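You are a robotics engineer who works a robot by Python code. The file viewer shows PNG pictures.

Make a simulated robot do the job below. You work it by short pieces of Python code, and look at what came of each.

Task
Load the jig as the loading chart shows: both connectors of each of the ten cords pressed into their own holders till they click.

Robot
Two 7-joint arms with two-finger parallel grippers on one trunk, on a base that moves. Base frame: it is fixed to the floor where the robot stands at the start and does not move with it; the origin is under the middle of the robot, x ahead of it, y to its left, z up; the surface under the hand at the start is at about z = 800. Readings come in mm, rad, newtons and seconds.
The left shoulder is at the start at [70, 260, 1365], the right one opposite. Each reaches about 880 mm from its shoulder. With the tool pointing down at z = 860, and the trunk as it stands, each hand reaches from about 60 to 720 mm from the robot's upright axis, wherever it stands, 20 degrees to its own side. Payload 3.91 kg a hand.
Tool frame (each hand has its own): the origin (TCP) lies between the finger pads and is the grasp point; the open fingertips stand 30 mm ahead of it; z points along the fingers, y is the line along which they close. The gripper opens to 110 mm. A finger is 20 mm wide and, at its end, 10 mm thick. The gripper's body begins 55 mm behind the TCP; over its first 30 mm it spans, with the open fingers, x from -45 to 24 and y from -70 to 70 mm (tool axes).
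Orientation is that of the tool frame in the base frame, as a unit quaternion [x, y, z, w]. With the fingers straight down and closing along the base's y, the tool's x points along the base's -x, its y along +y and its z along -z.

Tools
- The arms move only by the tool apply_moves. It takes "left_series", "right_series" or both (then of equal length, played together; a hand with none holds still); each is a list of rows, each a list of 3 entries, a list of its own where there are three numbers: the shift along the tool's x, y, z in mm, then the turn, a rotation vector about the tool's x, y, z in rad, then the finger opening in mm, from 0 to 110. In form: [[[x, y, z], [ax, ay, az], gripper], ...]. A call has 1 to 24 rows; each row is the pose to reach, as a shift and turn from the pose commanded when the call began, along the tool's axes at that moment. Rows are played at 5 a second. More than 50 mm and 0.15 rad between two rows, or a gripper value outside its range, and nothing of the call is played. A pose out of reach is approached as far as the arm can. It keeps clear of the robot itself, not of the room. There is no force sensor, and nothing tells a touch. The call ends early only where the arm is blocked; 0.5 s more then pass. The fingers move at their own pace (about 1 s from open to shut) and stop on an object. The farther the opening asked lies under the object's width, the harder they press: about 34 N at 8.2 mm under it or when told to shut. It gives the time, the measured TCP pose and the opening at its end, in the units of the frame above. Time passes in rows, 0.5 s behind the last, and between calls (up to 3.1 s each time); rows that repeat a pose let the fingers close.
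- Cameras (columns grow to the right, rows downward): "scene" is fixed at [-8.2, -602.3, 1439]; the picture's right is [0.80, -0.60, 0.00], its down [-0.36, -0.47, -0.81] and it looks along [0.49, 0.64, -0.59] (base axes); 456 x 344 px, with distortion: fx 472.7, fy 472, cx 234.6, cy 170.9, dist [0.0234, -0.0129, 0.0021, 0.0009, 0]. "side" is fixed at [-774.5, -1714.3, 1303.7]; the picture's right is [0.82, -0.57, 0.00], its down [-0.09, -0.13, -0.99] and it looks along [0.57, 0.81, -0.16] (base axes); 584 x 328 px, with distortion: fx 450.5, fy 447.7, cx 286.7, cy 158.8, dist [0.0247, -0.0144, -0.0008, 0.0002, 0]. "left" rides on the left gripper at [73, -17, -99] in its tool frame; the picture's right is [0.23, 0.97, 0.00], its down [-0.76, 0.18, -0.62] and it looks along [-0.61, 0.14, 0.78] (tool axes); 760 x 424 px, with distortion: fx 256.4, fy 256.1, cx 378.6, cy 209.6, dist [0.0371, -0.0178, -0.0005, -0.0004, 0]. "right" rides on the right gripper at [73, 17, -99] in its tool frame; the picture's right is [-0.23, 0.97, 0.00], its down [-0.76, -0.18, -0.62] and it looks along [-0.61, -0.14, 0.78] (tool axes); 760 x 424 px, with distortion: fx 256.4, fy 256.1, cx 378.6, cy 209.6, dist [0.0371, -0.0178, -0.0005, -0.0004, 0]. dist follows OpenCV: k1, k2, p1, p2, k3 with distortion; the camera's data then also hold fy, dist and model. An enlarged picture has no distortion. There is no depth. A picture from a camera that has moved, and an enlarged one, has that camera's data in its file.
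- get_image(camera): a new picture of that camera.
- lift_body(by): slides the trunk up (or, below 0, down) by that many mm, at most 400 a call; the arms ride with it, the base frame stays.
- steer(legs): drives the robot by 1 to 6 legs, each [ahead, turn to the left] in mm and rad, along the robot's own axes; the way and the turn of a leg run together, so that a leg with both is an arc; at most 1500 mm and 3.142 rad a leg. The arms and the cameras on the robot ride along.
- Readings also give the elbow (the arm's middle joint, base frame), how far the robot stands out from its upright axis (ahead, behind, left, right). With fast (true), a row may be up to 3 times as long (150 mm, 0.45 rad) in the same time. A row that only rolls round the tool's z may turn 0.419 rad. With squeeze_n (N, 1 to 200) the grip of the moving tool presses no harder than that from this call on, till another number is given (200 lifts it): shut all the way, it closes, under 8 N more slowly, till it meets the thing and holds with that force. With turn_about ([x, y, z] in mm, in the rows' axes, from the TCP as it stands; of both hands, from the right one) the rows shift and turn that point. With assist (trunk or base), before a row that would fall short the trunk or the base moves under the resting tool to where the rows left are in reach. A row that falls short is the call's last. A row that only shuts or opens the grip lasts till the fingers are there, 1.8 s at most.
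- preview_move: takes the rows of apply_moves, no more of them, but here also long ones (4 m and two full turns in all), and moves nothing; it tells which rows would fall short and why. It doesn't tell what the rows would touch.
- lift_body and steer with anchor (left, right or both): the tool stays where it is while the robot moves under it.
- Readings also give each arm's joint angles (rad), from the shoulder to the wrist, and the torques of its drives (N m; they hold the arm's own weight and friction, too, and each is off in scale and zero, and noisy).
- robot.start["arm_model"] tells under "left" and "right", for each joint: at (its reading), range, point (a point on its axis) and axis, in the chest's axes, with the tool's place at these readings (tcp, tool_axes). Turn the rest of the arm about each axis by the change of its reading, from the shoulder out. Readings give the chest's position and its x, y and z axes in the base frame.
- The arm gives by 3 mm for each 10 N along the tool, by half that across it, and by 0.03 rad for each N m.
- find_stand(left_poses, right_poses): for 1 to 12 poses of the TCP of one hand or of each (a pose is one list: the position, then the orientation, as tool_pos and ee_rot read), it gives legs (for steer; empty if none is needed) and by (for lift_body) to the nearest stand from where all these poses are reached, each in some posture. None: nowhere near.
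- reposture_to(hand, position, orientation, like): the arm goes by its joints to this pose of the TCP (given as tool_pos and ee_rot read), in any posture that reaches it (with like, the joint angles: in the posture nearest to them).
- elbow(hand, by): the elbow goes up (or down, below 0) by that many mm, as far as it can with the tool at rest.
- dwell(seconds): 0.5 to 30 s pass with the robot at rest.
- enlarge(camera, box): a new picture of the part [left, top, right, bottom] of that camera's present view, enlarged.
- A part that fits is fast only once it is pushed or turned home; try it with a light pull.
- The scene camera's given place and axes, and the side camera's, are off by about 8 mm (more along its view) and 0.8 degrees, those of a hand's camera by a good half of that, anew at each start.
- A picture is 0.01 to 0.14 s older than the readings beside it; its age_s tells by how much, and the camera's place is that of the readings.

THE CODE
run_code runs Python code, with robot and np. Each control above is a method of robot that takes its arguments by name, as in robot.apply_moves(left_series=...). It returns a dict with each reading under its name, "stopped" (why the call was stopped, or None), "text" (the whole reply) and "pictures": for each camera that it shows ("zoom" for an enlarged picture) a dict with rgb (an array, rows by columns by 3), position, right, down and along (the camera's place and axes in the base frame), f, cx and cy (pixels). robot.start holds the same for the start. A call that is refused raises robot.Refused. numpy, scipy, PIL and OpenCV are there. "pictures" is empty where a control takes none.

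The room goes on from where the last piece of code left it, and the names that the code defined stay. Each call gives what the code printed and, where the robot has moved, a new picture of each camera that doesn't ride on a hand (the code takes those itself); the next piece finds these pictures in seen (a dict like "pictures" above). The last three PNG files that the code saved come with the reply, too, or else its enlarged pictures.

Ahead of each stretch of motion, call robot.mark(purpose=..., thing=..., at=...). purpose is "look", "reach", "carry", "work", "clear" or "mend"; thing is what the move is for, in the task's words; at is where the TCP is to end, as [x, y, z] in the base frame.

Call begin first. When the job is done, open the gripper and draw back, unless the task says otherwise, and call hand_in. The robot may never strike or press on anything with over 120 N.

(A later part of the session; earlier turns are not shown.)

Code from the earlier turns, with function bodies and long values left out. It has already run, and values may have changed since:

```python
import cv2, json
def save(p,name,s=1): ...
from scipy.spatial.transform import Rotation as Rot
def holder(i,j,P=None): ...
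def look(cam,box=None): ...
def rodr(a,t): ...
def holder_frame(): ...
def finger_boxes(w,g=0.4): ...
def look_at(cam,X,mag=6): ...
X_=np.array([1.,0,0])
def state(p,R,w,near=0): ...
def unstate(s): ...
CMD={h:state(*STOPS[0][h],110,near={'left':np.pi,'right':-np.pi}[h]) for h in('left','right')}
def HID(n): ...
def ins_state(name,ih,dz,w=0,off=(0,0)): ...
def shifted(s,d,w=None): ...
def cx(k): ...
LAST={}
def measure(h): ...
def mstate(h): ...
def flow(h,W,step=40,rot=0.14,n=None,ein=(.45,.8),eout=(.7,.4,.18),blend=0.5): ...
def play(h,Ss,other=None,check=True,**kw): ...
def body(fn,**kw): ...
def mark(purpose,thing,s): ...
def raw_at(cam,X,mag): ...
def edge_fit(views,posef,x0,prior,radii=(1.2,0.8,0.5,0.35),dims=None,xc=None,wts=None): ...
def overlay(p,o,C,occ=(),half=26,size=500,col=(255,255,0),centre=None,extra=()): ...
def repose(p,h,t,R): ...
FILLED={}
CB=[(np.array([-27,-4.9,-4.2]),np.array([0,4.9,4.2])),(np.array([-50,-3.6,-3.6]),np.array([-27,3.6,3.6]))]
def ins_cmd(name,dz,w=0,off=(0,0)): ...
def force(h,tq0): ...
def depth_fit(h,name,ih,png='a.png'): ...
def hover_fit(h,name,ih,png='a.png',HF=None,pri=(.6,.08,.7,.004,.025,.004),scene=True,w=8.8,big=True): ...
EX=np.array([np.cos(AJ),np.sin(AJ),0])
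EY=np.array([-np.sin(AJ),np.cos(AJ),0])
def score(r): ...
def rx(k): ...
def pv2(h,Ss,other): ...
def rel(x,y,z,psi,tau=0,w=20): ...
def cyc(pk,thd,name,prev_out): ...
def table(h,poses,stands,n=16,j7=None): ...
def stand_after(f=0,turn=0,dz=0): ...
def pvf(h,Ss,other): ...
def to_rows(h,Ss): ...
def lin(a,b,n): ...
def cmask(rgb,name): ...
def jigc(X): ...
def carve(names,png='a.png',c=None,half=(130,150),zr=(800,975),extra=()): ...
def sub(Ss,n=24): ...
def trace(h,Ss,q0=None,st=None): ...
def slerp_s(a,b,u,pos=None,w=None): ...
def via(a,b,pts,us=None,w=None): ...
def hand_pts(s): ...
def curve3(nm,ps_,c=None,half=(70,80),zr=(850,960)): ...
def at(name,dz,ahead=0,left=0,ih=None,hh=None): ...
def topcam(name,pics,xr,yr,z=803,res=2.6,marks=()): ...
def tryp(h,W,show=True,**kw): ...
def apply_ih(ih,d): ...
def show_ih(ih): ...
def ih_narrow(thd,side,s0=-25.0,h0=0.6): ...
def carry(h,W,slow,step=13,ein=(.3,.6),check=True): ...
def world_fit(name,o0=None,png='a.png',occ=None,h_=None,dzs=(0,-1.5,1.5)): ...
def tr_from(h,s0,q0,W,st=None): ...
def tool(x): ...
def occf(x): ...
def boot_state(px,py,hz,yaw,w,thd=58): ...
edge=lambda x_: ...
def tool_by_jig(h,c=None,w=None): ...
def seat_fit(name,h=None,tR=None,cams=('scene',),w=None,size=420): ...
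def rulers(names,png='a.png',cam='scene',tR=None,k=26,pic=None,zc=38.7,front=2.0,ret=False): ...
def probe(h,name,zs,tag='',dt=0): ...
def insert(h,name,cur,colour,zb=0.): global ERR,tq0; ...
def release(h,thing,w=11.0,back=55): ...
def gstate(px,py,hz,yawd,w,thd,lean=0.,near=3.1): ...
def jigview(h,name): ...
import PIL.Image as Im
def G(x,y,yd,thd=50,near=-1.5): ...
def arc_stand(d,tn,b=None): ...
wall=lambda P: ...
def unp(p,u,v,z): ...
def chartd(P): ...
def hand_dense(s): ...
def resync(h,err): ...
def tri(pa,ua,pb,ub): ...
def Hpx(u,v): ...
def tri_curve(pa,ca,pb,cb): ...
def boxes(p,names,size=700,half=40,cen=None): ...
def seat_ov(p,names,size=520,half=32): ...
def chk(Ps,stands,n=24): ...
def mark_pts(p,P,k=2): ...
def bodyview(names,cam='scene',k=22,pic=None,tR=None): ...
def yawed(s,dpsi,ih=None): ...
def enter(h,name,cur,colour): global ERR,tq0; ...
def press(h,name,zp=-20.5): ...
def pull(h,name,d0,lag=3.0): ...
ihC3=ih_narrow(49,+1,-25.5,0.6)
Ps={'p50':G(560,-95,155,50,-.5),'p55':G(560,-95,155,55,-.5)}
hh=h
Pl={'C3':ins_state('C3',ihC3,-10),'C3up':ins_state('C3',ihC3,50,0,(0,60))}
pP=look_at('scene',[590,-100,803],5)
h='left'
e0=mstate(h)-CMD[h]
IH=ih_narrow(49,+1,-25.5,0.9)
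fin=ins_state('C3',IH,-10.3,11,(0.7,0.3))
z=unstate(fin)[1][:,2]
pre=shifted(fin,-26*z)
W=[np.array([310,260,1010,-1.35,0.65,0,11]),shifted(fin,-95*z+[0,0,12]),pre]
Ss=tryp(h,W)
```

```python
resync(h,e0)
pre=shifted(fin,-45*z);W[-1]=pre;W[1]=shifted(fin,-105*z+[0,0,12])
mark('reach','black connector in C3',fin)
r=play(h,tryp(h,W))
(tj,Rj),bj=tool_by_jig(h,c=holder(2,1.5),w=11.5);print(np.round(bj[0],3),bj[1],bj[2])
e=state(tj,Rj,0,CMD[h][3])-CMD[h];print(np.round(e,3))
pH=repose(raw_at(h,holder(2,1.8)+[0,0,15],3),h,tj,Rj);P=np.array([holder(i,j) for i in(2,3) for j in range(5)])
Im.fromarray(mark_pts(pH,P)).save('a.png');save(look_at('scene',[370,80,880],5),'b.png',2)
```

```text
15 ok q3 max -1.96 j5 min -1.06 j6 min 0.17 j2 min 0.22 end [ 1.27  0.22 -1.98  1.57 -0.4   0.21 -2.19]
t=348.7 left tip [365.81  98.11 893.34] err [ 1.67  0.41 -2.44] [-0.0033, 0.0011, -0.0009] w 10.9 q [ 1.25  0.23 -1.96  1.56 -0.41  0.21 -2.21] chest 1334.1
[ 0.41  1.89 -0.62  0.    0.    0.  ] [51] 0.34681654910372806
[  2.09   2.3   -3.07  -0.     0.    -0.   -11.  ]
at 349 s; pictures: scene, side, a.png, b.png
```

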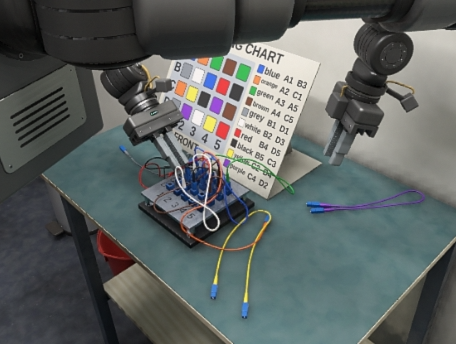

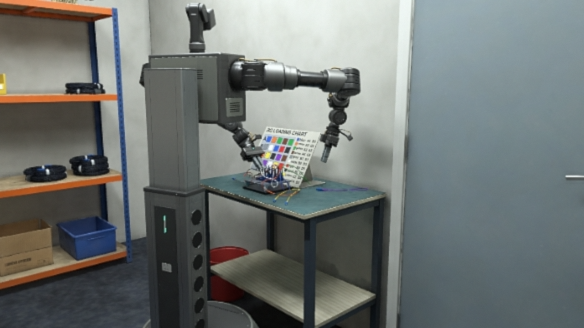

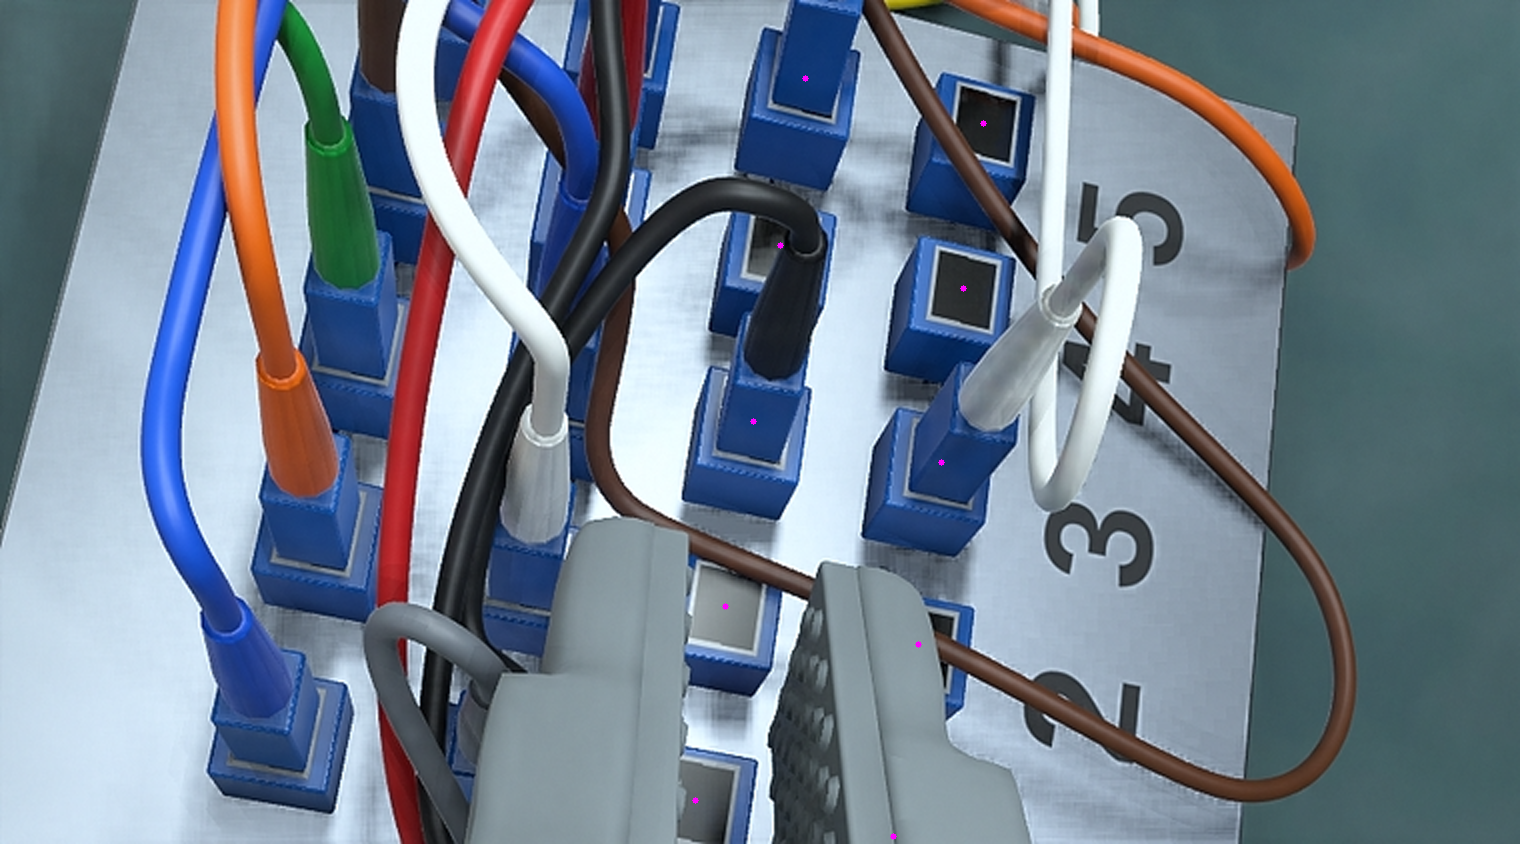

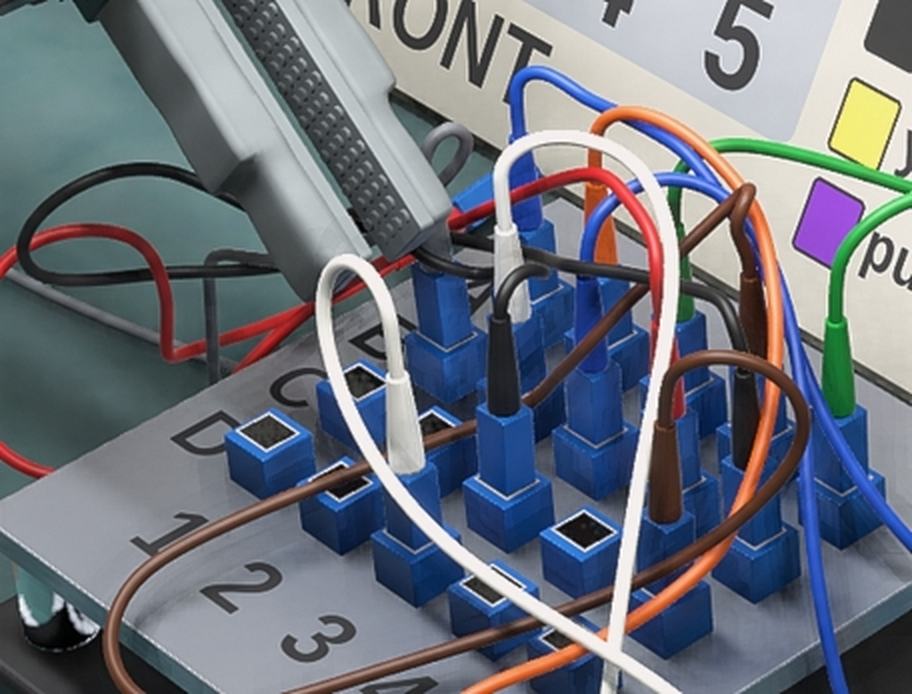

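```python
e[6]=0
fin=ins_state('C3',IH,-9.4,11,(0.8,0.3))-e
Ss=flow(h,[shifted(fin,-14*z+[0,0,1]),fin],step=13,ein=(.5,),eout=(.7,.45,.25))
r=play(h,Ss)
t0,R0_=measure(h)
Cc=Rot.from_rotvec(EY*0.045).as_matrix()@holder_frame();oc=holder(2,2)+[0,0,-10.1]-0.1*EX
ih0=(R0_.T@(oc-t0-bj[0][:3]),R0_.T@Cc)
IH1,cur1=hover_fit(h,'C3',ih0,pri=(1.2,1.0,1.2,0.02,0.04,0.04),w=11.5)
```

```text
t=350.2 left tip [368.36  62.15 869.07] err [ 1.83  0.42 -1.16] [-0.002, 0.0006, -0.0019] w 10.7 q [ 1.19  0.14 -1.97  1.48 -0.39  0.18 -2.22] chest 1334.1
tool corr [ 0.46  1.18 -1.29] [0.0011, 0.0008, -0.0007] [50, 27] 0.4
in hand d [-1.3   0.33 -0.8 ] [0.059, 0.01, -0.018] depth 2.03 [101, 40, 24] 0.57 slant 48.47 deg, finger corner s -26.17 h 0.36, nose y 1.68, yaw 3.59 roll -3.33
NOSE from C3 ahead -1.01 left -0.69 up -11.35 | tilt about ahead -0.010 left 0.063 up -0.059
at 350 s; pictures: scene, side, a.png, b.png
```

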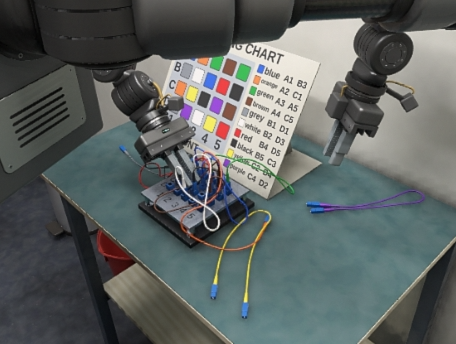

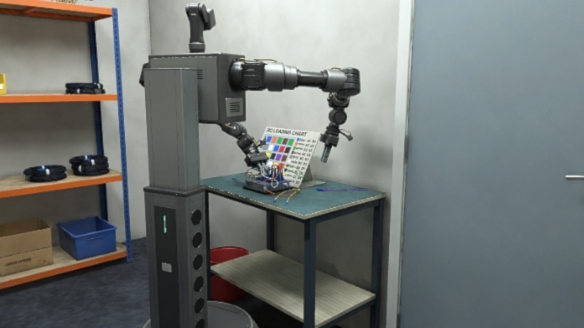

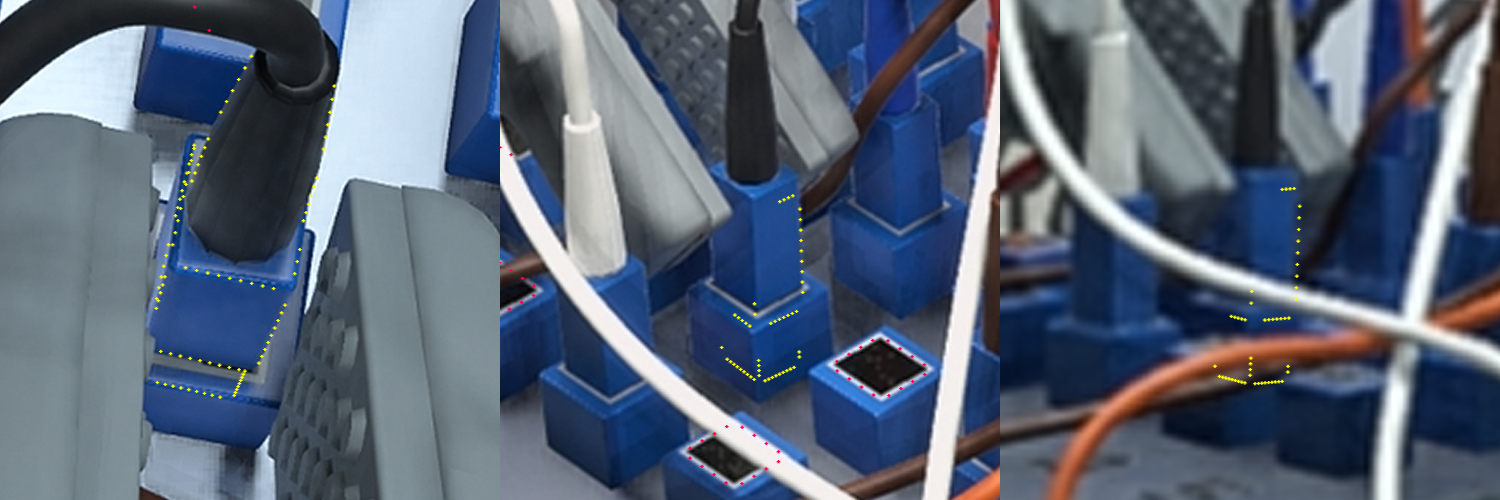

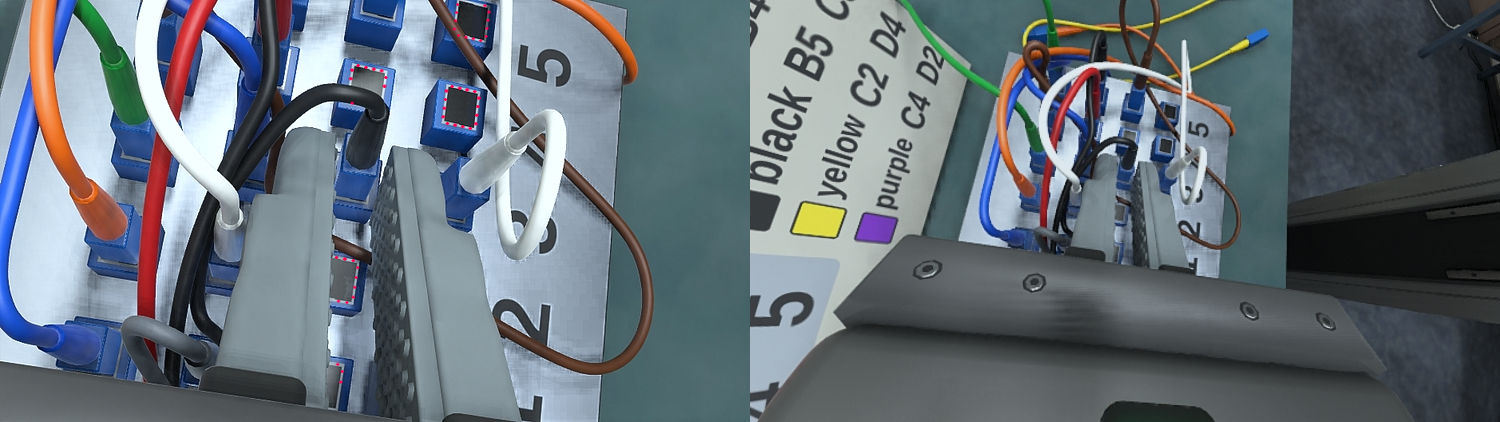

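```python
mark('work','black connector in C3',fin)
r=play(h,[shifted(CMD[h],0,0)],check=False)
t0,R0_=measure(h);IHn=ih_narrow(48.8,+1,-26.6,0.6)
IH,cur=hover_fit(h,'C3',IHn,pri=(1.0,0.1,1.0,0.004,0.03,0.006))
ERR=cur-CMD[h];ERR[6]=0;tq0=np.array(LAST[h+'_joint torques']);base0=CMD[h].copy()
ims=[rulers(['C3'],ret=True)[:,:312]]
d0,_=depth_fit(h,'C3',IH,'c.png')
r=play(h,[shifted(base0,[0,0,1.4]),shifted(base0,[0,0,2.6])],check=False);print('force',force(h,tq0))
d1,_=depth_fit(h,'C3',IH,'b.png');ims.append(rulers(['C3'],ret=True)[:,:312]);print('rise',d1[2]-d0[2])
Im.fromarray(np.hstack(ims)).save('c.png')
```

```text
t=350.7 left tip [367.62  61.87 868.66] err [ 1.09  0.14 -1.56] [0.0044, 0.0042, -0.0028] w 6.8 q [ 1.18  0.14 -1.96  1.49 -0.39  0.17 -2.21] chest 1334.1
tool corr [ 0.92  1.43 -0.65] [0.0021, 0.0008, 0.0007] [39, 24] 0.48
in hand d [-0.23  0.01 -0.44] [0.0, -0.009, -0.02] depth -1.16 [52, 10, 9] 0.29 slant 49.31 deg, finger corner s -26.40 h 0.24, nose y 0.40, yaw 1.12 roll -0.02
NOSE from C3 ahead 0.33 left 0.74 up -8.32 | tilt about ahead 0.004 left 0.021 up 0.007
nose from C3 ahead 0.22 left 0.37 up -9.45 | tilt 0.004 0.021 0.007 [39, 24] 0.45 lag [-0.06 -0.37 -1.13]
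t=351.3 left tip [367.52  61.41 868.16] err [ 0.99 -0.32 -4.67] [0.0022, -0.0029, -0.0054] w 6.8 q [ 1.19  0.14 -1.96  1.49 -0.4   0.17 -2.21] chest 1334.0
force [0.8  1.53 4.1 ]
nose from C3 ahead 0.15 left 0.50 up -9.23 | tilt 0.010 0.025 0.005 [38, 25] 0.46 lag [-0.06 -0.36 -3.5 ]
rise 0.21261233675386393
at 351 s; pictures: scene, side, a.png, b.png, c.png
```

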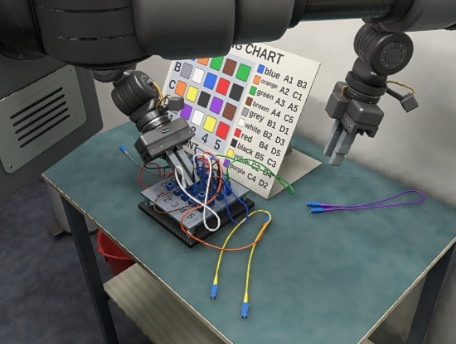

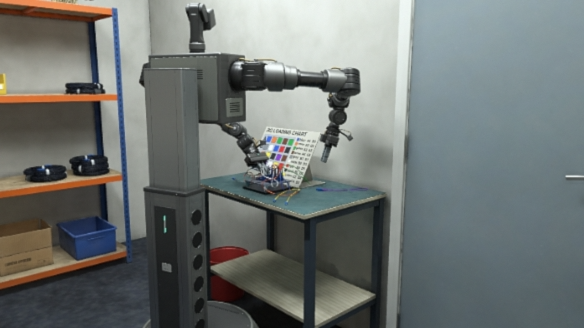

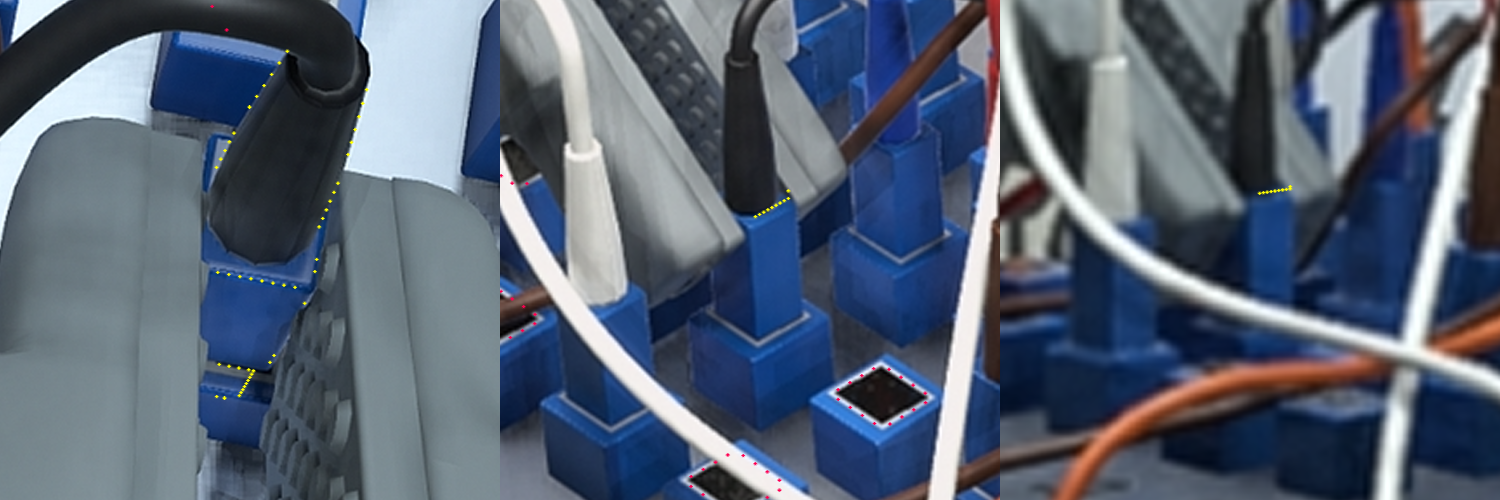

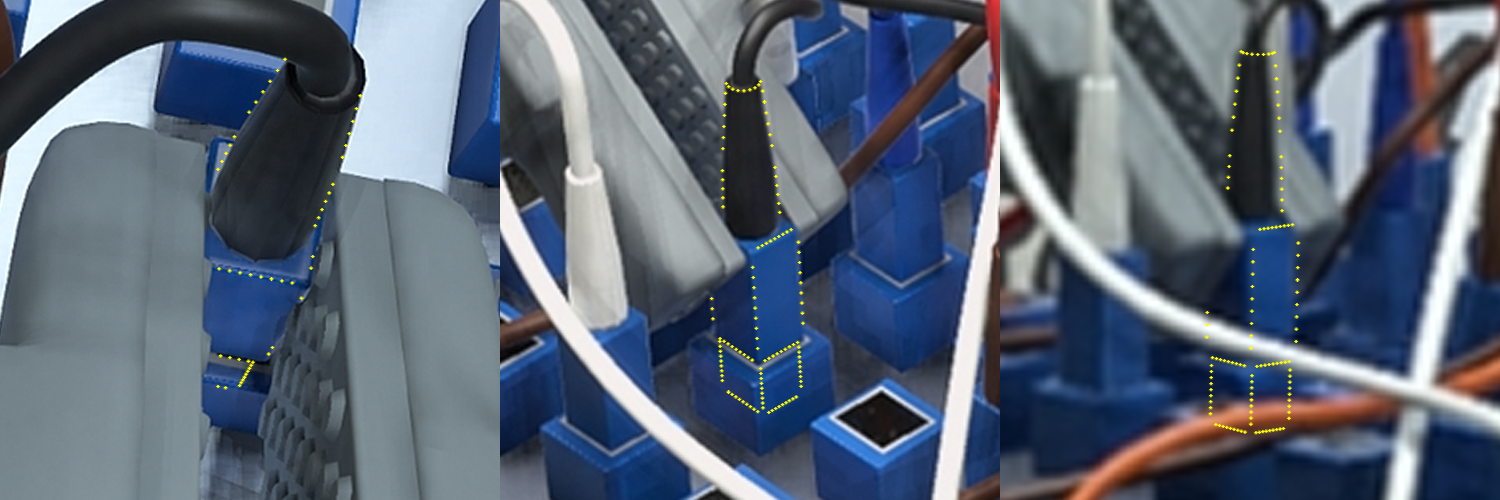

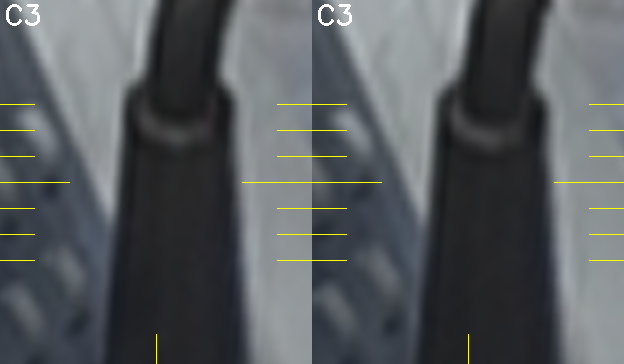

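```python
ERR[2]-=1.13
r=play(h,[ins_cmd('C3',z) for z in(-10,-13,-16,-19,-19)],check=False);print('force',force(h,tq0))
d2,_=depth_fit(h,'C3',IH,'a.png');ims.append(rulers(['C3'],ret=True)[:,:312]);Im.fromarray(np.hstack(ims)).save('c.png')
```

```text
t=352.4 left tip [367.83  61.95 867.57] err [1.92 0.97 6.9 ] [-0.0028, 0.0181, -0.0035] w 6.8 q [ 1.17  0.14 -1.97  1.47 -0.37  0.18 -2.25] chest 1335.1
force [  4.    -5.04 -22.16]
nose from C3 ahead 0.14 left 0.26 up -10.18 | tilt -0.015 0.003 -0.008 [34, 23] 0.41 lag [0.15 0.56 8.78]
at 352 s; pictures: scene, side, a.png, c.png
```

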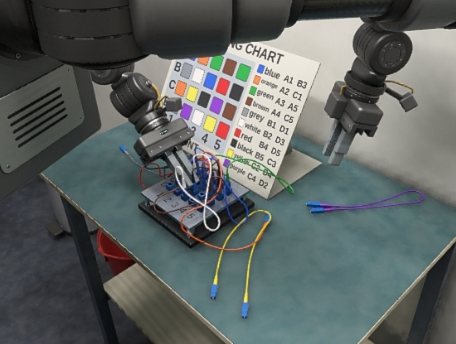

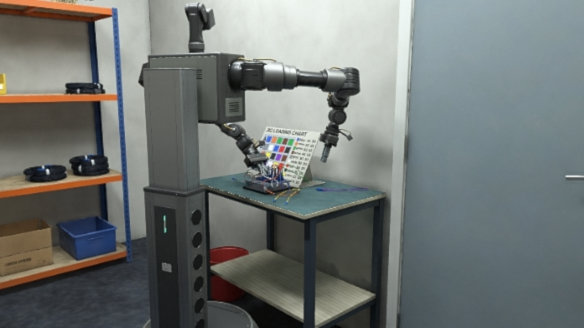

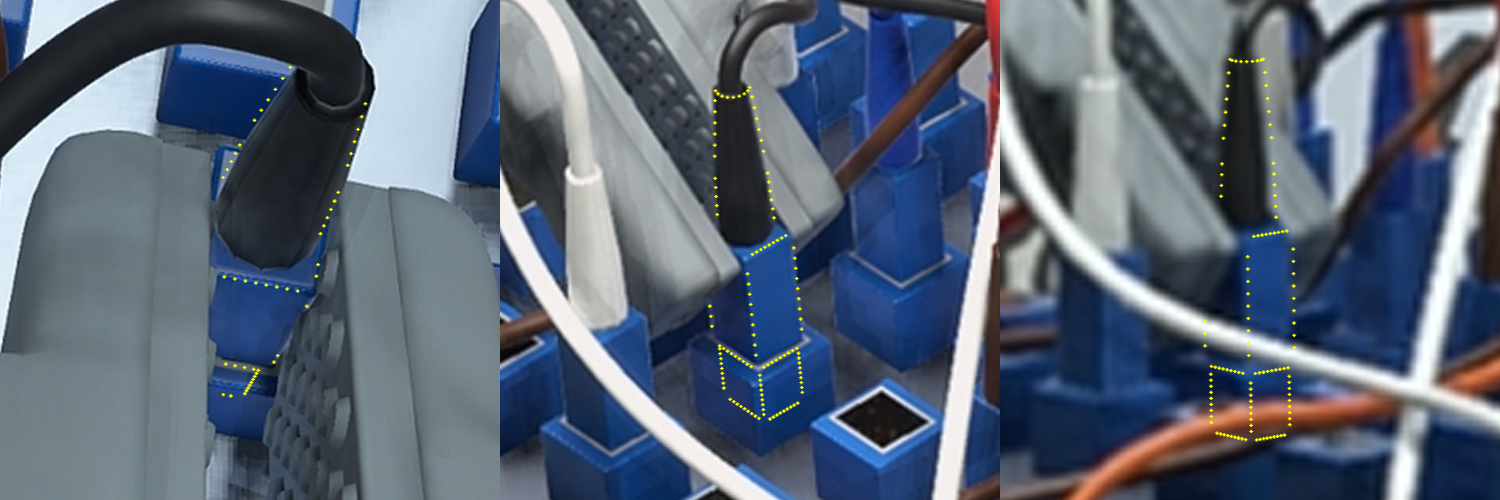

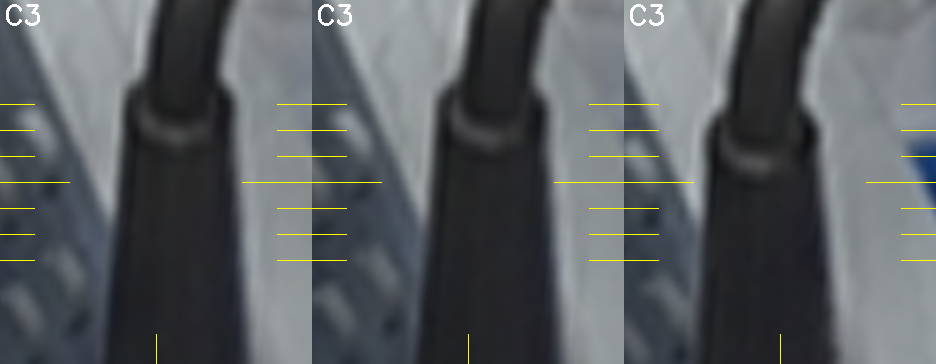

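```python
d=pull(h,'C3',d2,3.2);ims.append(rulers(['C3'],ret=True)[:,:312]);Im.fromarray(np.hstack(ims)).save('c.png')
```

```text
t=353.3 left tip [367.24  61.8  867.39] err [ 1.33  0.82 -5.3 ] [0.0028, -0.0094, -0.0044] w 6.8 q [ 1.18  0.14 -1.97  1.5  -0.39  0.15 -2.23] chest 1333.2
force [-0.2   0.47  8.01]
nose from C3 ahead 0.07 left 0.51 up -10.26 | tilt 0.012 0.003 -0.002 [37, 25] 0.4 lag [ 0.09  0.29 -3.25]
rise -0.07
at 353 s; pictures: scene, side, a.png, c.png
```

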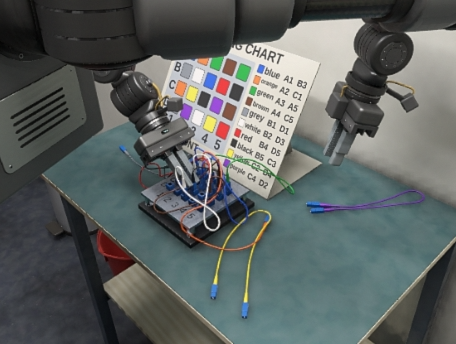

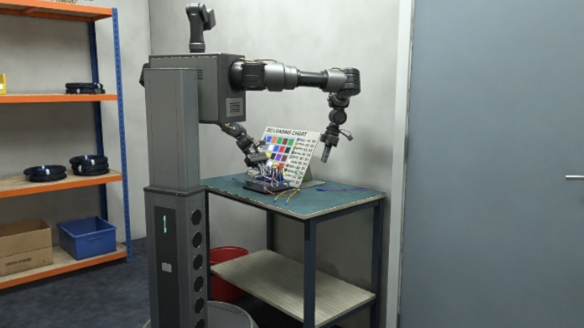

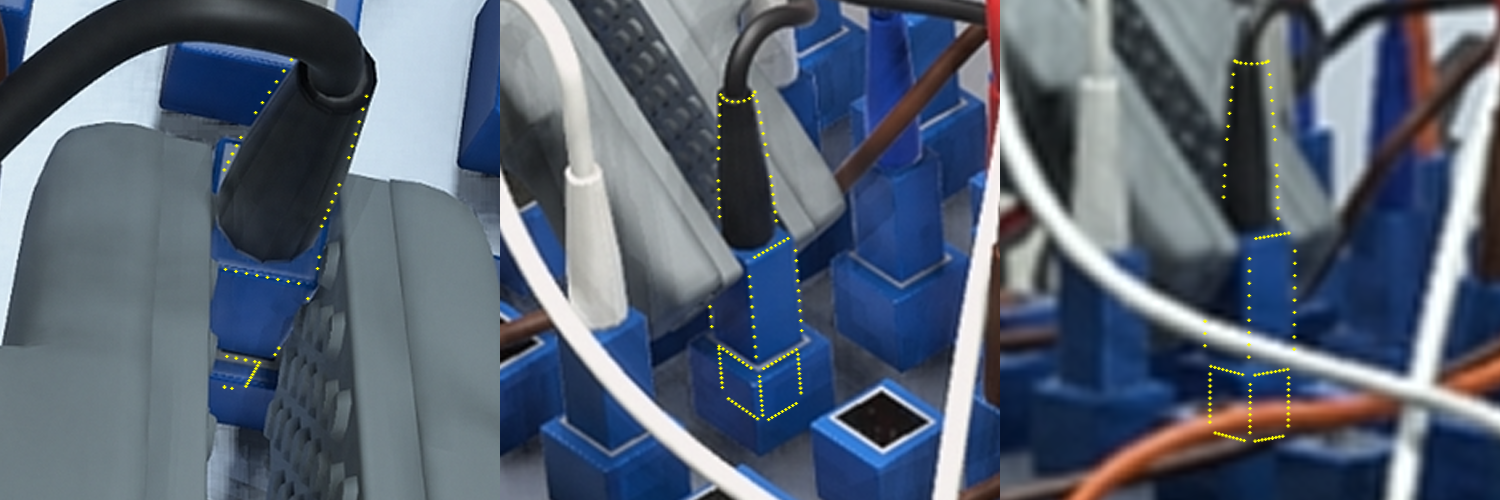

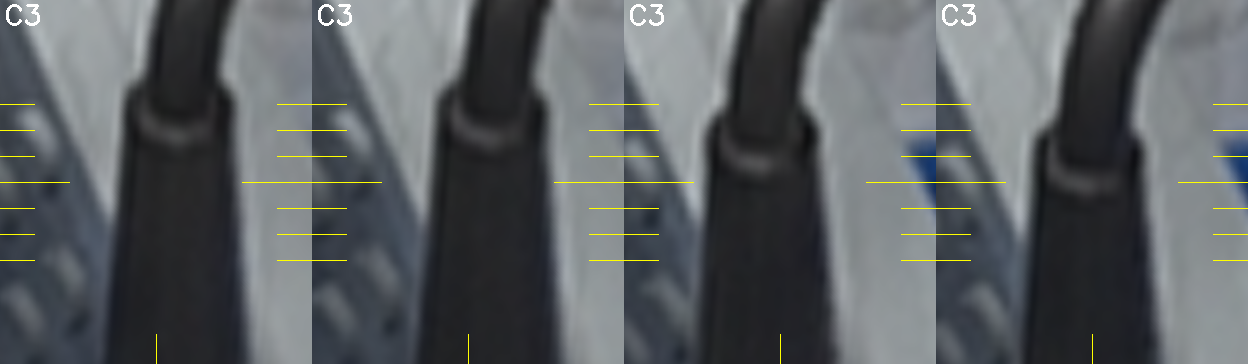

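```python
a=shifted(CMD[h],[0,0,-3.2],10.0);z=unstate(a)[1][:,2]
o1=shifted(a,-42*z+[0,0,2])
mark('clear','black connector in C3',o1)
r=play(h,[shifted(a,0,0),a],check=False)
ims.append(rulers(['C3'],ret=True)[:,:312])
r=play(h,flow(h,[o1],step=16,ein=(.4,.8),eout=(.7,.4)))
ims.append(rulers(['C3'],ret=True)[:,:312]);Im.fromarray(np.hstack(ims[2:])).save('c.png')
(tj,Rj),bj=tool_by_jig(h,c=holder(2,1.5),w=10.5);print(np.round(bj[0],3),bj[1],bj[2])
pHL=repose(raw_at(h,holder(1.3,2.2)+[0,0,25],2.2),h,tj,Rj)
P=np.array([holder(*HID(n))+[0,0,38.7] for n in FILLED])
Im.fromarray(mark_pts(pHL,P)).save('a.png')
rulers(list(FILLED),'b.png')
```

```text
t=354.5 left tip [368.37  62.51 866.83] err [ 2.47  1.53 -2.66] [0.0001, 0.0015, -0.0045] w 9.9 q [ 1.18  0.14 -1.97  1.49 -0.38  0.16 -2.24] chest 1334.8
t=355.8 left tip [363.64  92.69 897.68] err [ 2.31  0.24 -1.25] [0.0017, 0.0022, -0.0054] w 9.9 q [ 1.24  0.23 -1.95  1.59 -0.41  0.18 -2.22] chest 1334.8
[-0.01  1.5  -1.    0.    0.    0.  ] [41] 0.31697235852816813
at 356 s; pictures: scene, side, c.png, a.png, b.png
```

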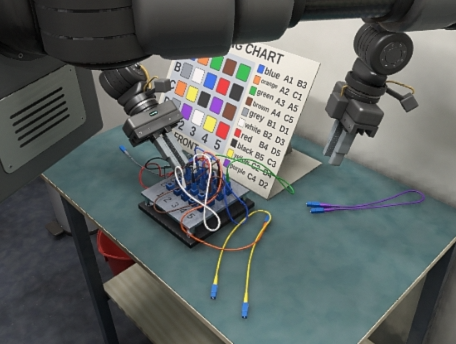

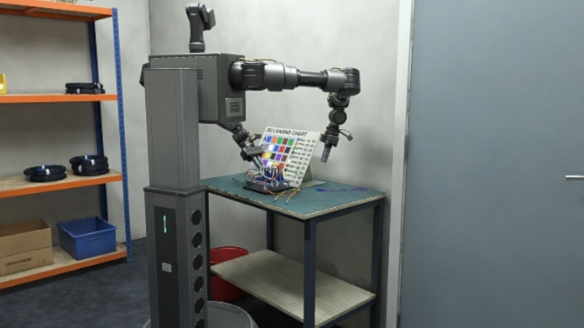

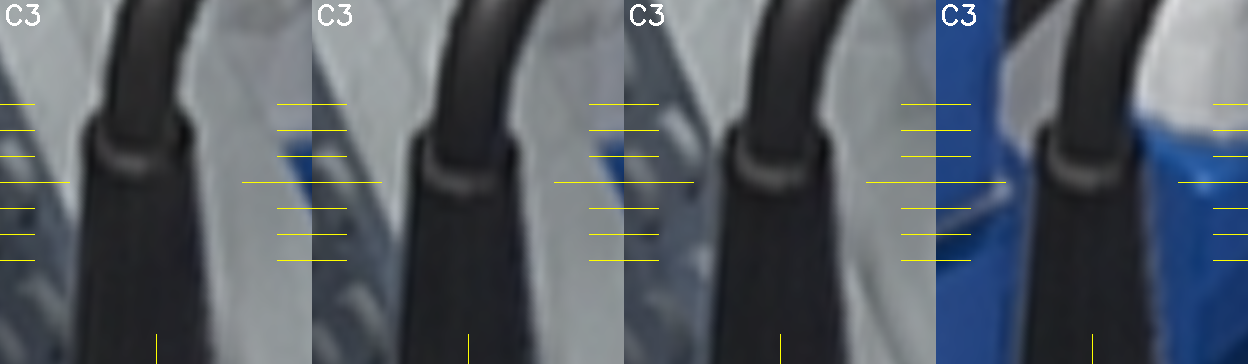

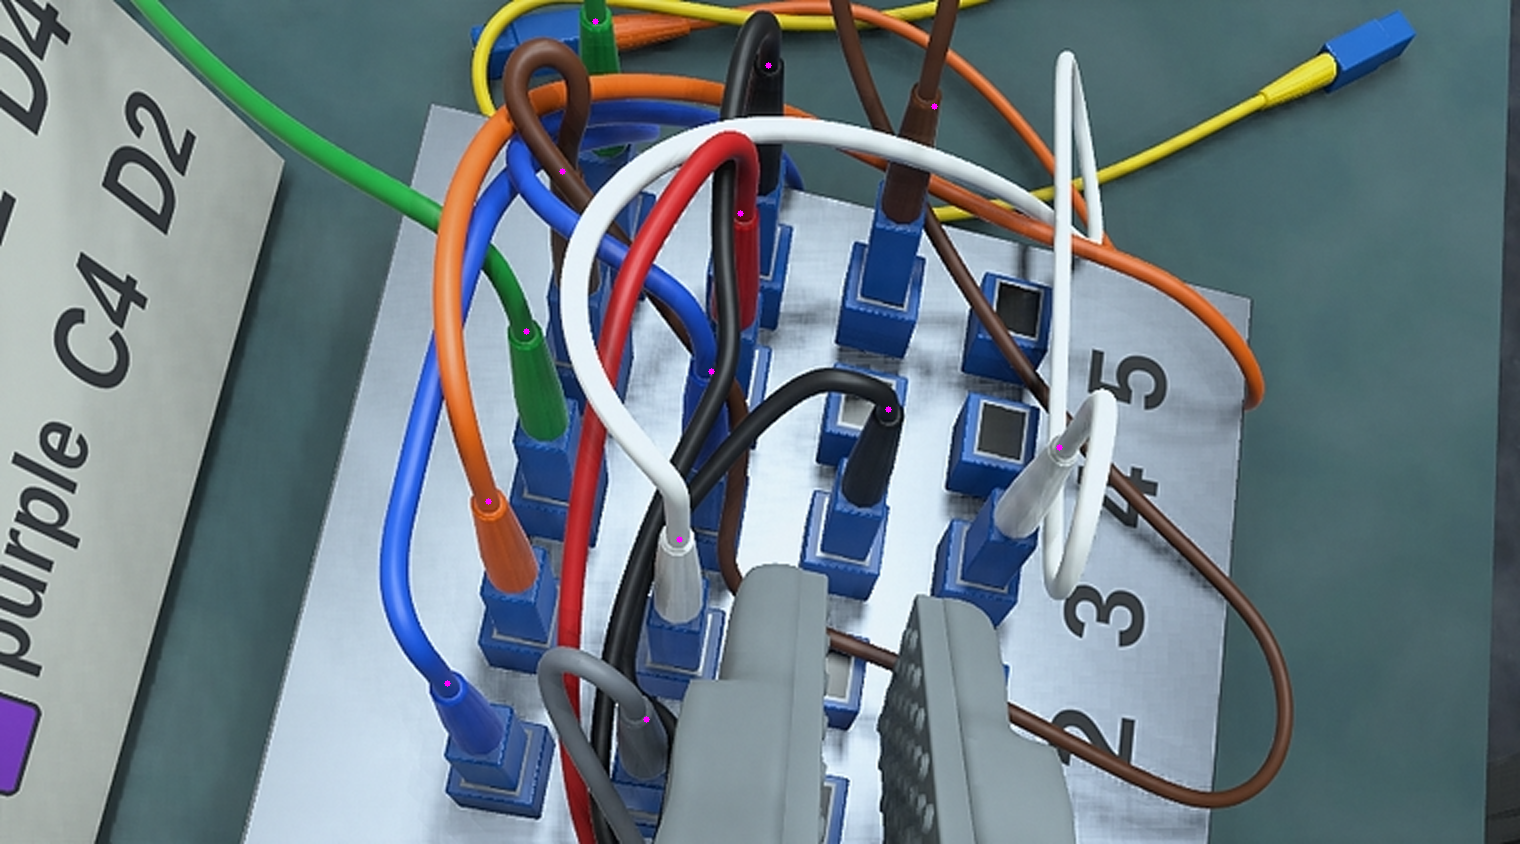

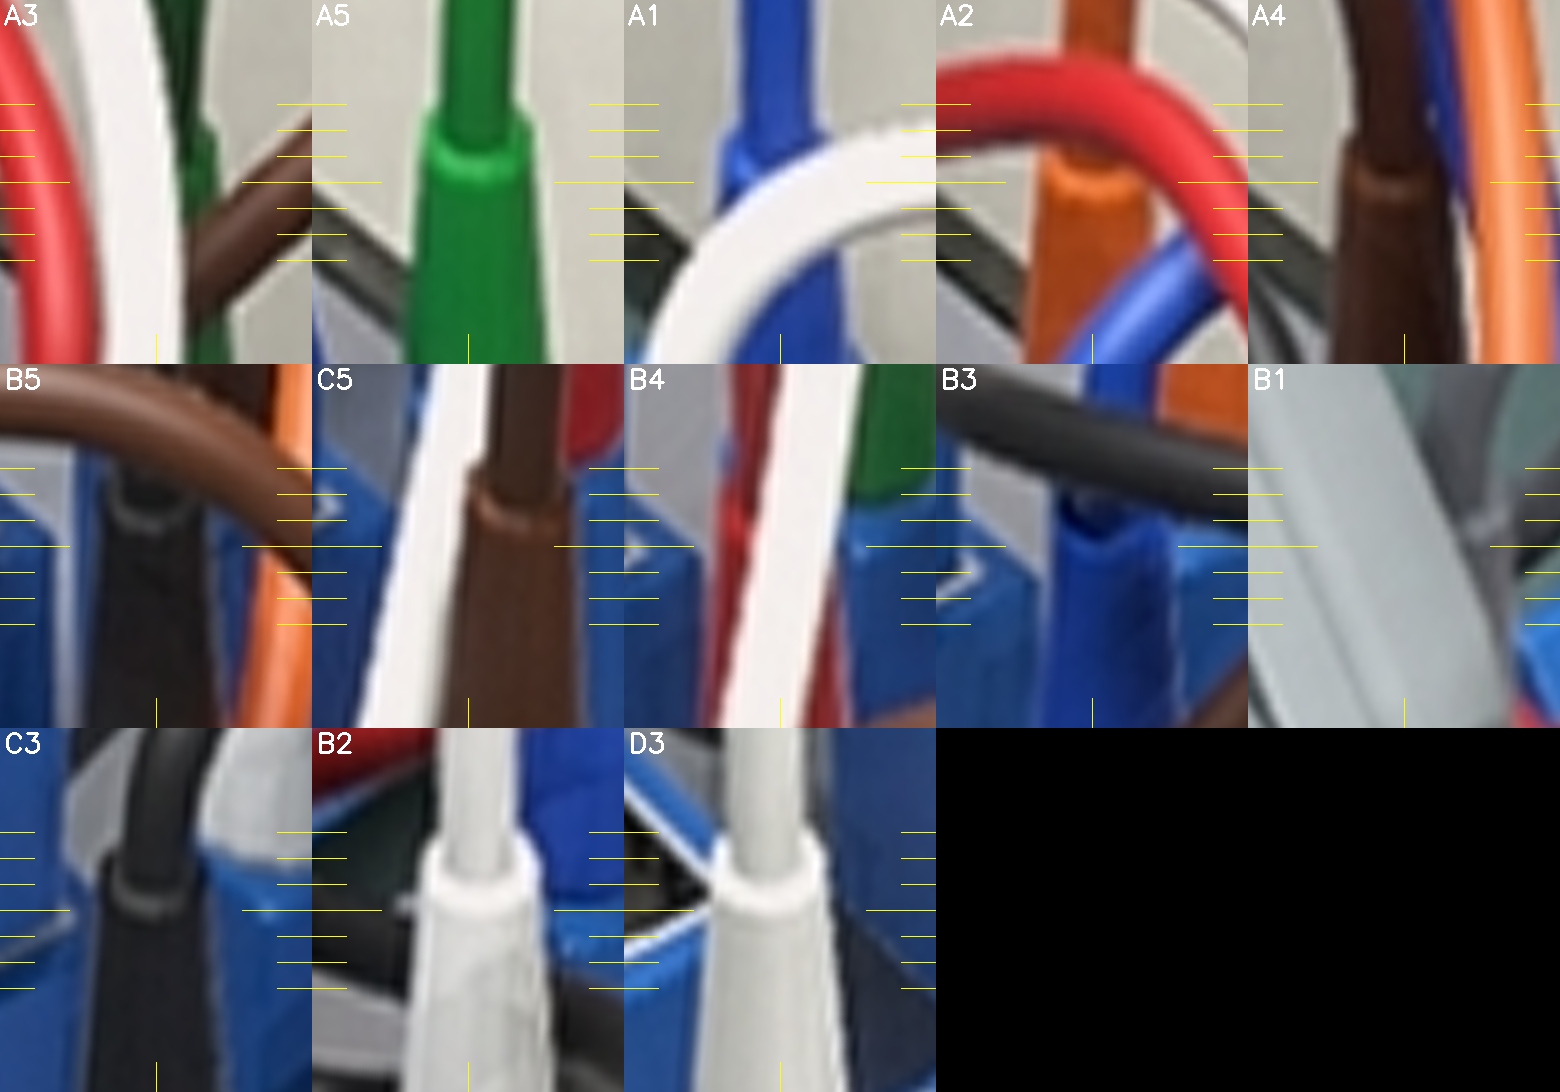

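```python
def seat_pose(n,x):
    C=Rot.from_rotvec(EX*x[3]+EY*x[4]).as_matrix()@holder_frame()@rodr(X_,x[5]);m=holder(*HID(n))+x[0]*EX+x[1]*EY
    return m+C[:,0]*(10.3-x[2]),C
def seat_fit(names,hands=(),png='a.png',show=True,side=True):
    out={};ims=[]
    for n in names:
        X=holder(*HID(n))+[0,0,20];occ=[(holder(*HID(m))-[0,0,10.3],holder_frame(),CB) for m in FILLED if m!=n]+[(holder(*HID(n)),holder_frame(),[(np.array([0.05,-7,-6.2]),np.array([12,7,6.2]))])]
        occ+=[(t,R,finger_boxes(w,1.0)) for hh,t,R,w in hands]
        V=[(look_at('scene',X),occ)]+([(look_at('side',X),occ)] if side else []);wt=[1,.5][:len(V)]
        for hh,t,R,w in hands:
            try: V.append((repose(raw_at(hh,X,4.5),hh,t,R),occ));wt.append(1.)
            except Exception as e_: pass
        best=None
        for t0_ in((0,0),(.04,0),(-.04,0),(0,.04),(0,-.04)):
            x0=np.array([0,0,.1,*t0_,0]);r=edge_fit(V,lambda x,k:seat_pose(n,x),x0,np.array([.25,.25,.8,.05,.05,.03]),xc=np.zeros(6),wts=wt,radii=(1.0,.7,.45,.3))
            if best is None or score(r)>score(best): best=r
        x,sd,cnt,m=best;out[n]=x
        print(n,'dz %5.2f (%.2f)  top lean: ahead %5.2f left %5.2f mm'%(x[2],sd[2],x[4]*39+x[0],-x[3]*39+x[1]),cnt,round(m,2))
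        if show: ims.append(np.vstack([overlay(p,*seat_pose(n,x),o,half=26,size=390,centre=X)[:,95:295] for p,o in V]))
    if show:
        Hh=max(i.shape[0] for i in ims);Im.fromarray(np.hstack([np.pad(i,((0,Hh-i.shape[0]),(0,0),(0,0))) for i in ims])).save(png)
    return out
HL=[('left',tj,Rj,10.5)]
o=seat_fit(['A1','A2','A3','A4','A5','B1','B2'],HL,'a.png');o.update(seat_fit(['B3','B4','B5','C3','C5','D3'],HL,'b.png'))
```

```text
A1 dz -0.42 (0.10)  top lean: ahead  0.74 left -0.51 mm [38, 39, 70] 0.52
A2 dz  0.22 (0.11)  top lean: ahead -0.02 left  0.18 mm [48, 38, 70] 0.6
A3 dz -0.02 (0.10)  top lean: ahead -0.64 left -0.05 mm [37, 34, 64] 0.51
A4 dz  0.01 (0.11)  top lean: ahead -0.59 left  0.17 mm [45, 29, 51] 0.72
A5 dz  0.36 (0.07)  top lean: ahead  0.10 left -0.42 mm [79, 78, 32] 0.57
B1 dz  1.07 (0.10)  top lean: ahead  1.62 left -1.12 mm [58, 38, 20] 0.48
B2 dz  0.91 (0.11)  top lean: ahead  0.44 left -0.13 mm [51, 41, 69] 0.54
B3 dz  0.12 (0.08)  top lean: ahead  0.73 left -0.07 mm [74, 71, 59] 0.57
B4 dz  1.35 (0.08)  top lean: ahead -0.13 left  0.41 mm [55, 38, 53] 0.65
B5 dz  0.79 (0.09)  top lean: ahead -0.58 left  0.22 mm [74, 80, 49] 0.52
C3 dz  0.82 (0.07)  top lean: ahead  0.09 left  1.13 mm [75, 79, 70] 0.44
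C5 dz  0.60 (0.06)  top lean: ahead  1.46 left -1.35 mm [75, 79, 71] 0.68
D3 dz  1.16 (0.11)  top lean: ahead -0.41 left  0.43 mm [66, 80, 68] 0.51
at 356 s; pictures: a.png, b.png
```

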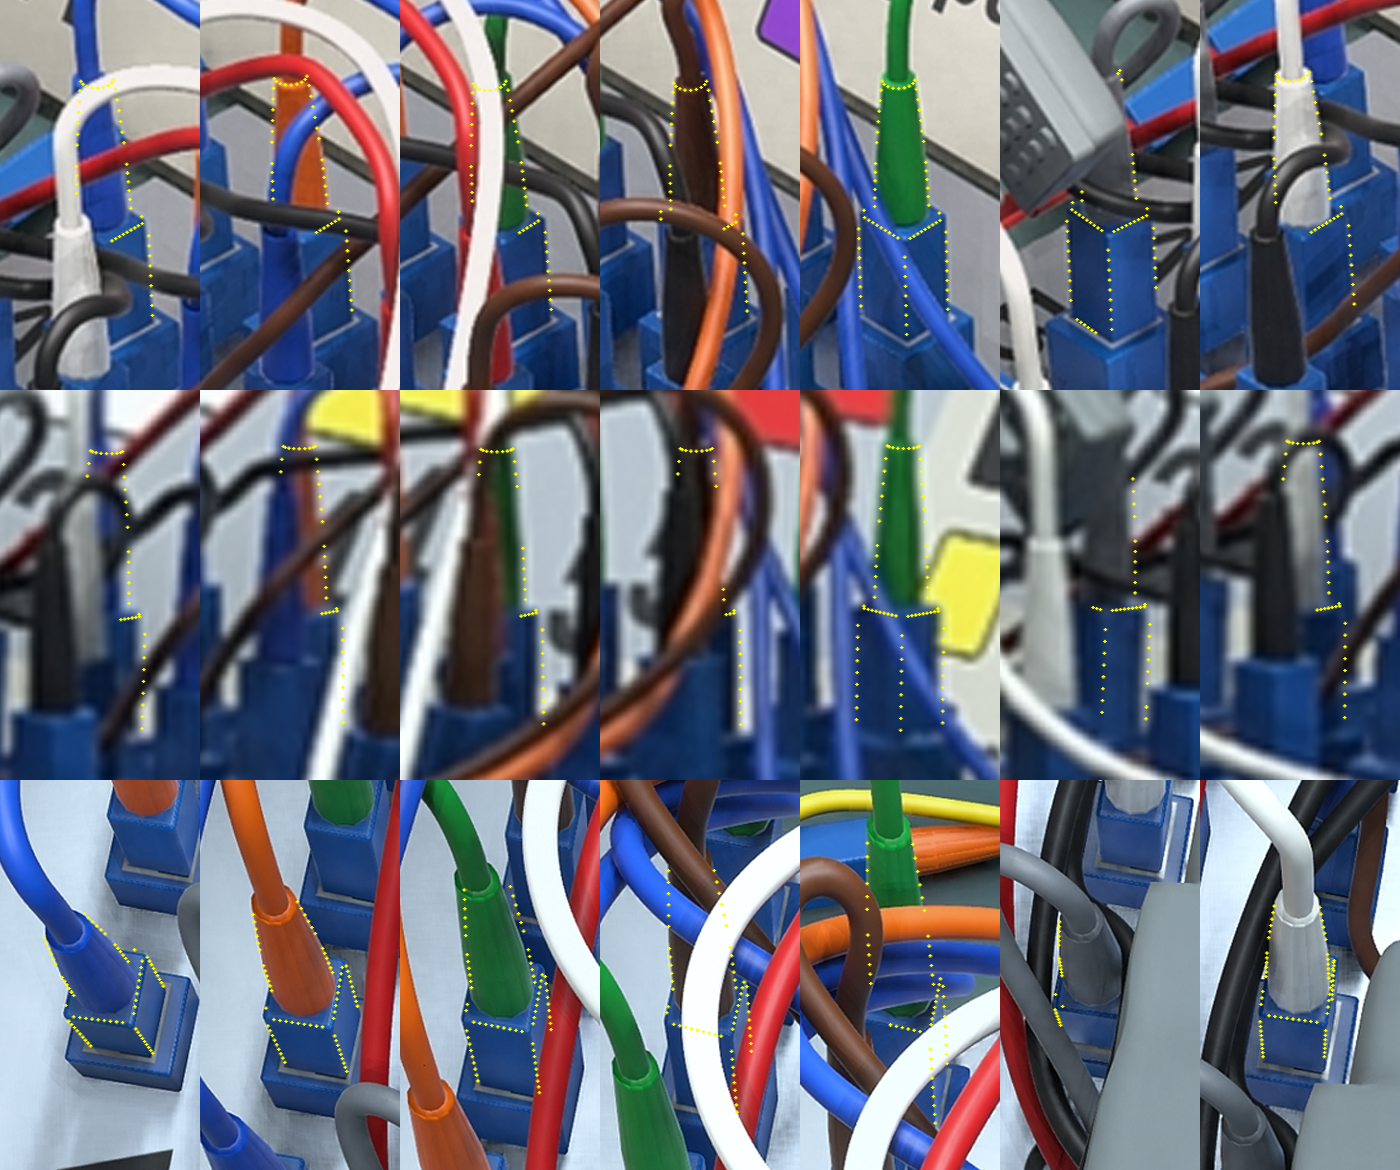

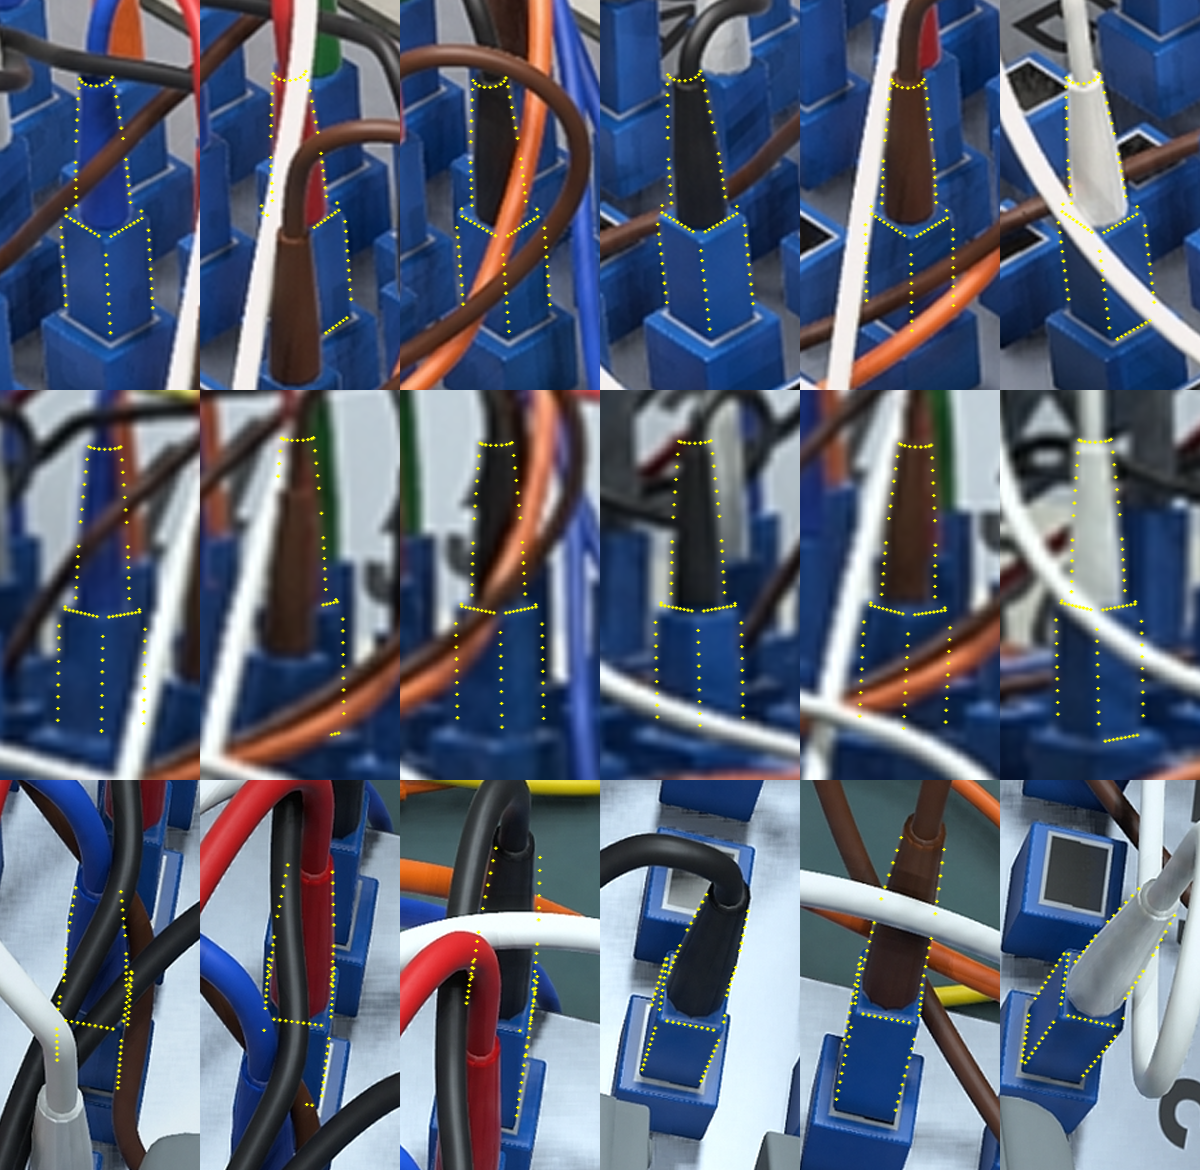

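```python
pS=look_at('scene',[375,205,830],5);pD=look_at('side',[375,205,840],6)
save(pS,'a.png',3);Im.fromarray(cv2.resize(pD['rgb'],None,fx=2.6,fy=2.6,interpolation=cv2.INTER_CUBIC)).save('b.png')
import glob,os
print(len(glob.glob('*.png')),os.getcwd())
```

```text
6 /workdir/runs/start0
at 356 s; pictures: a.png, b.png
```

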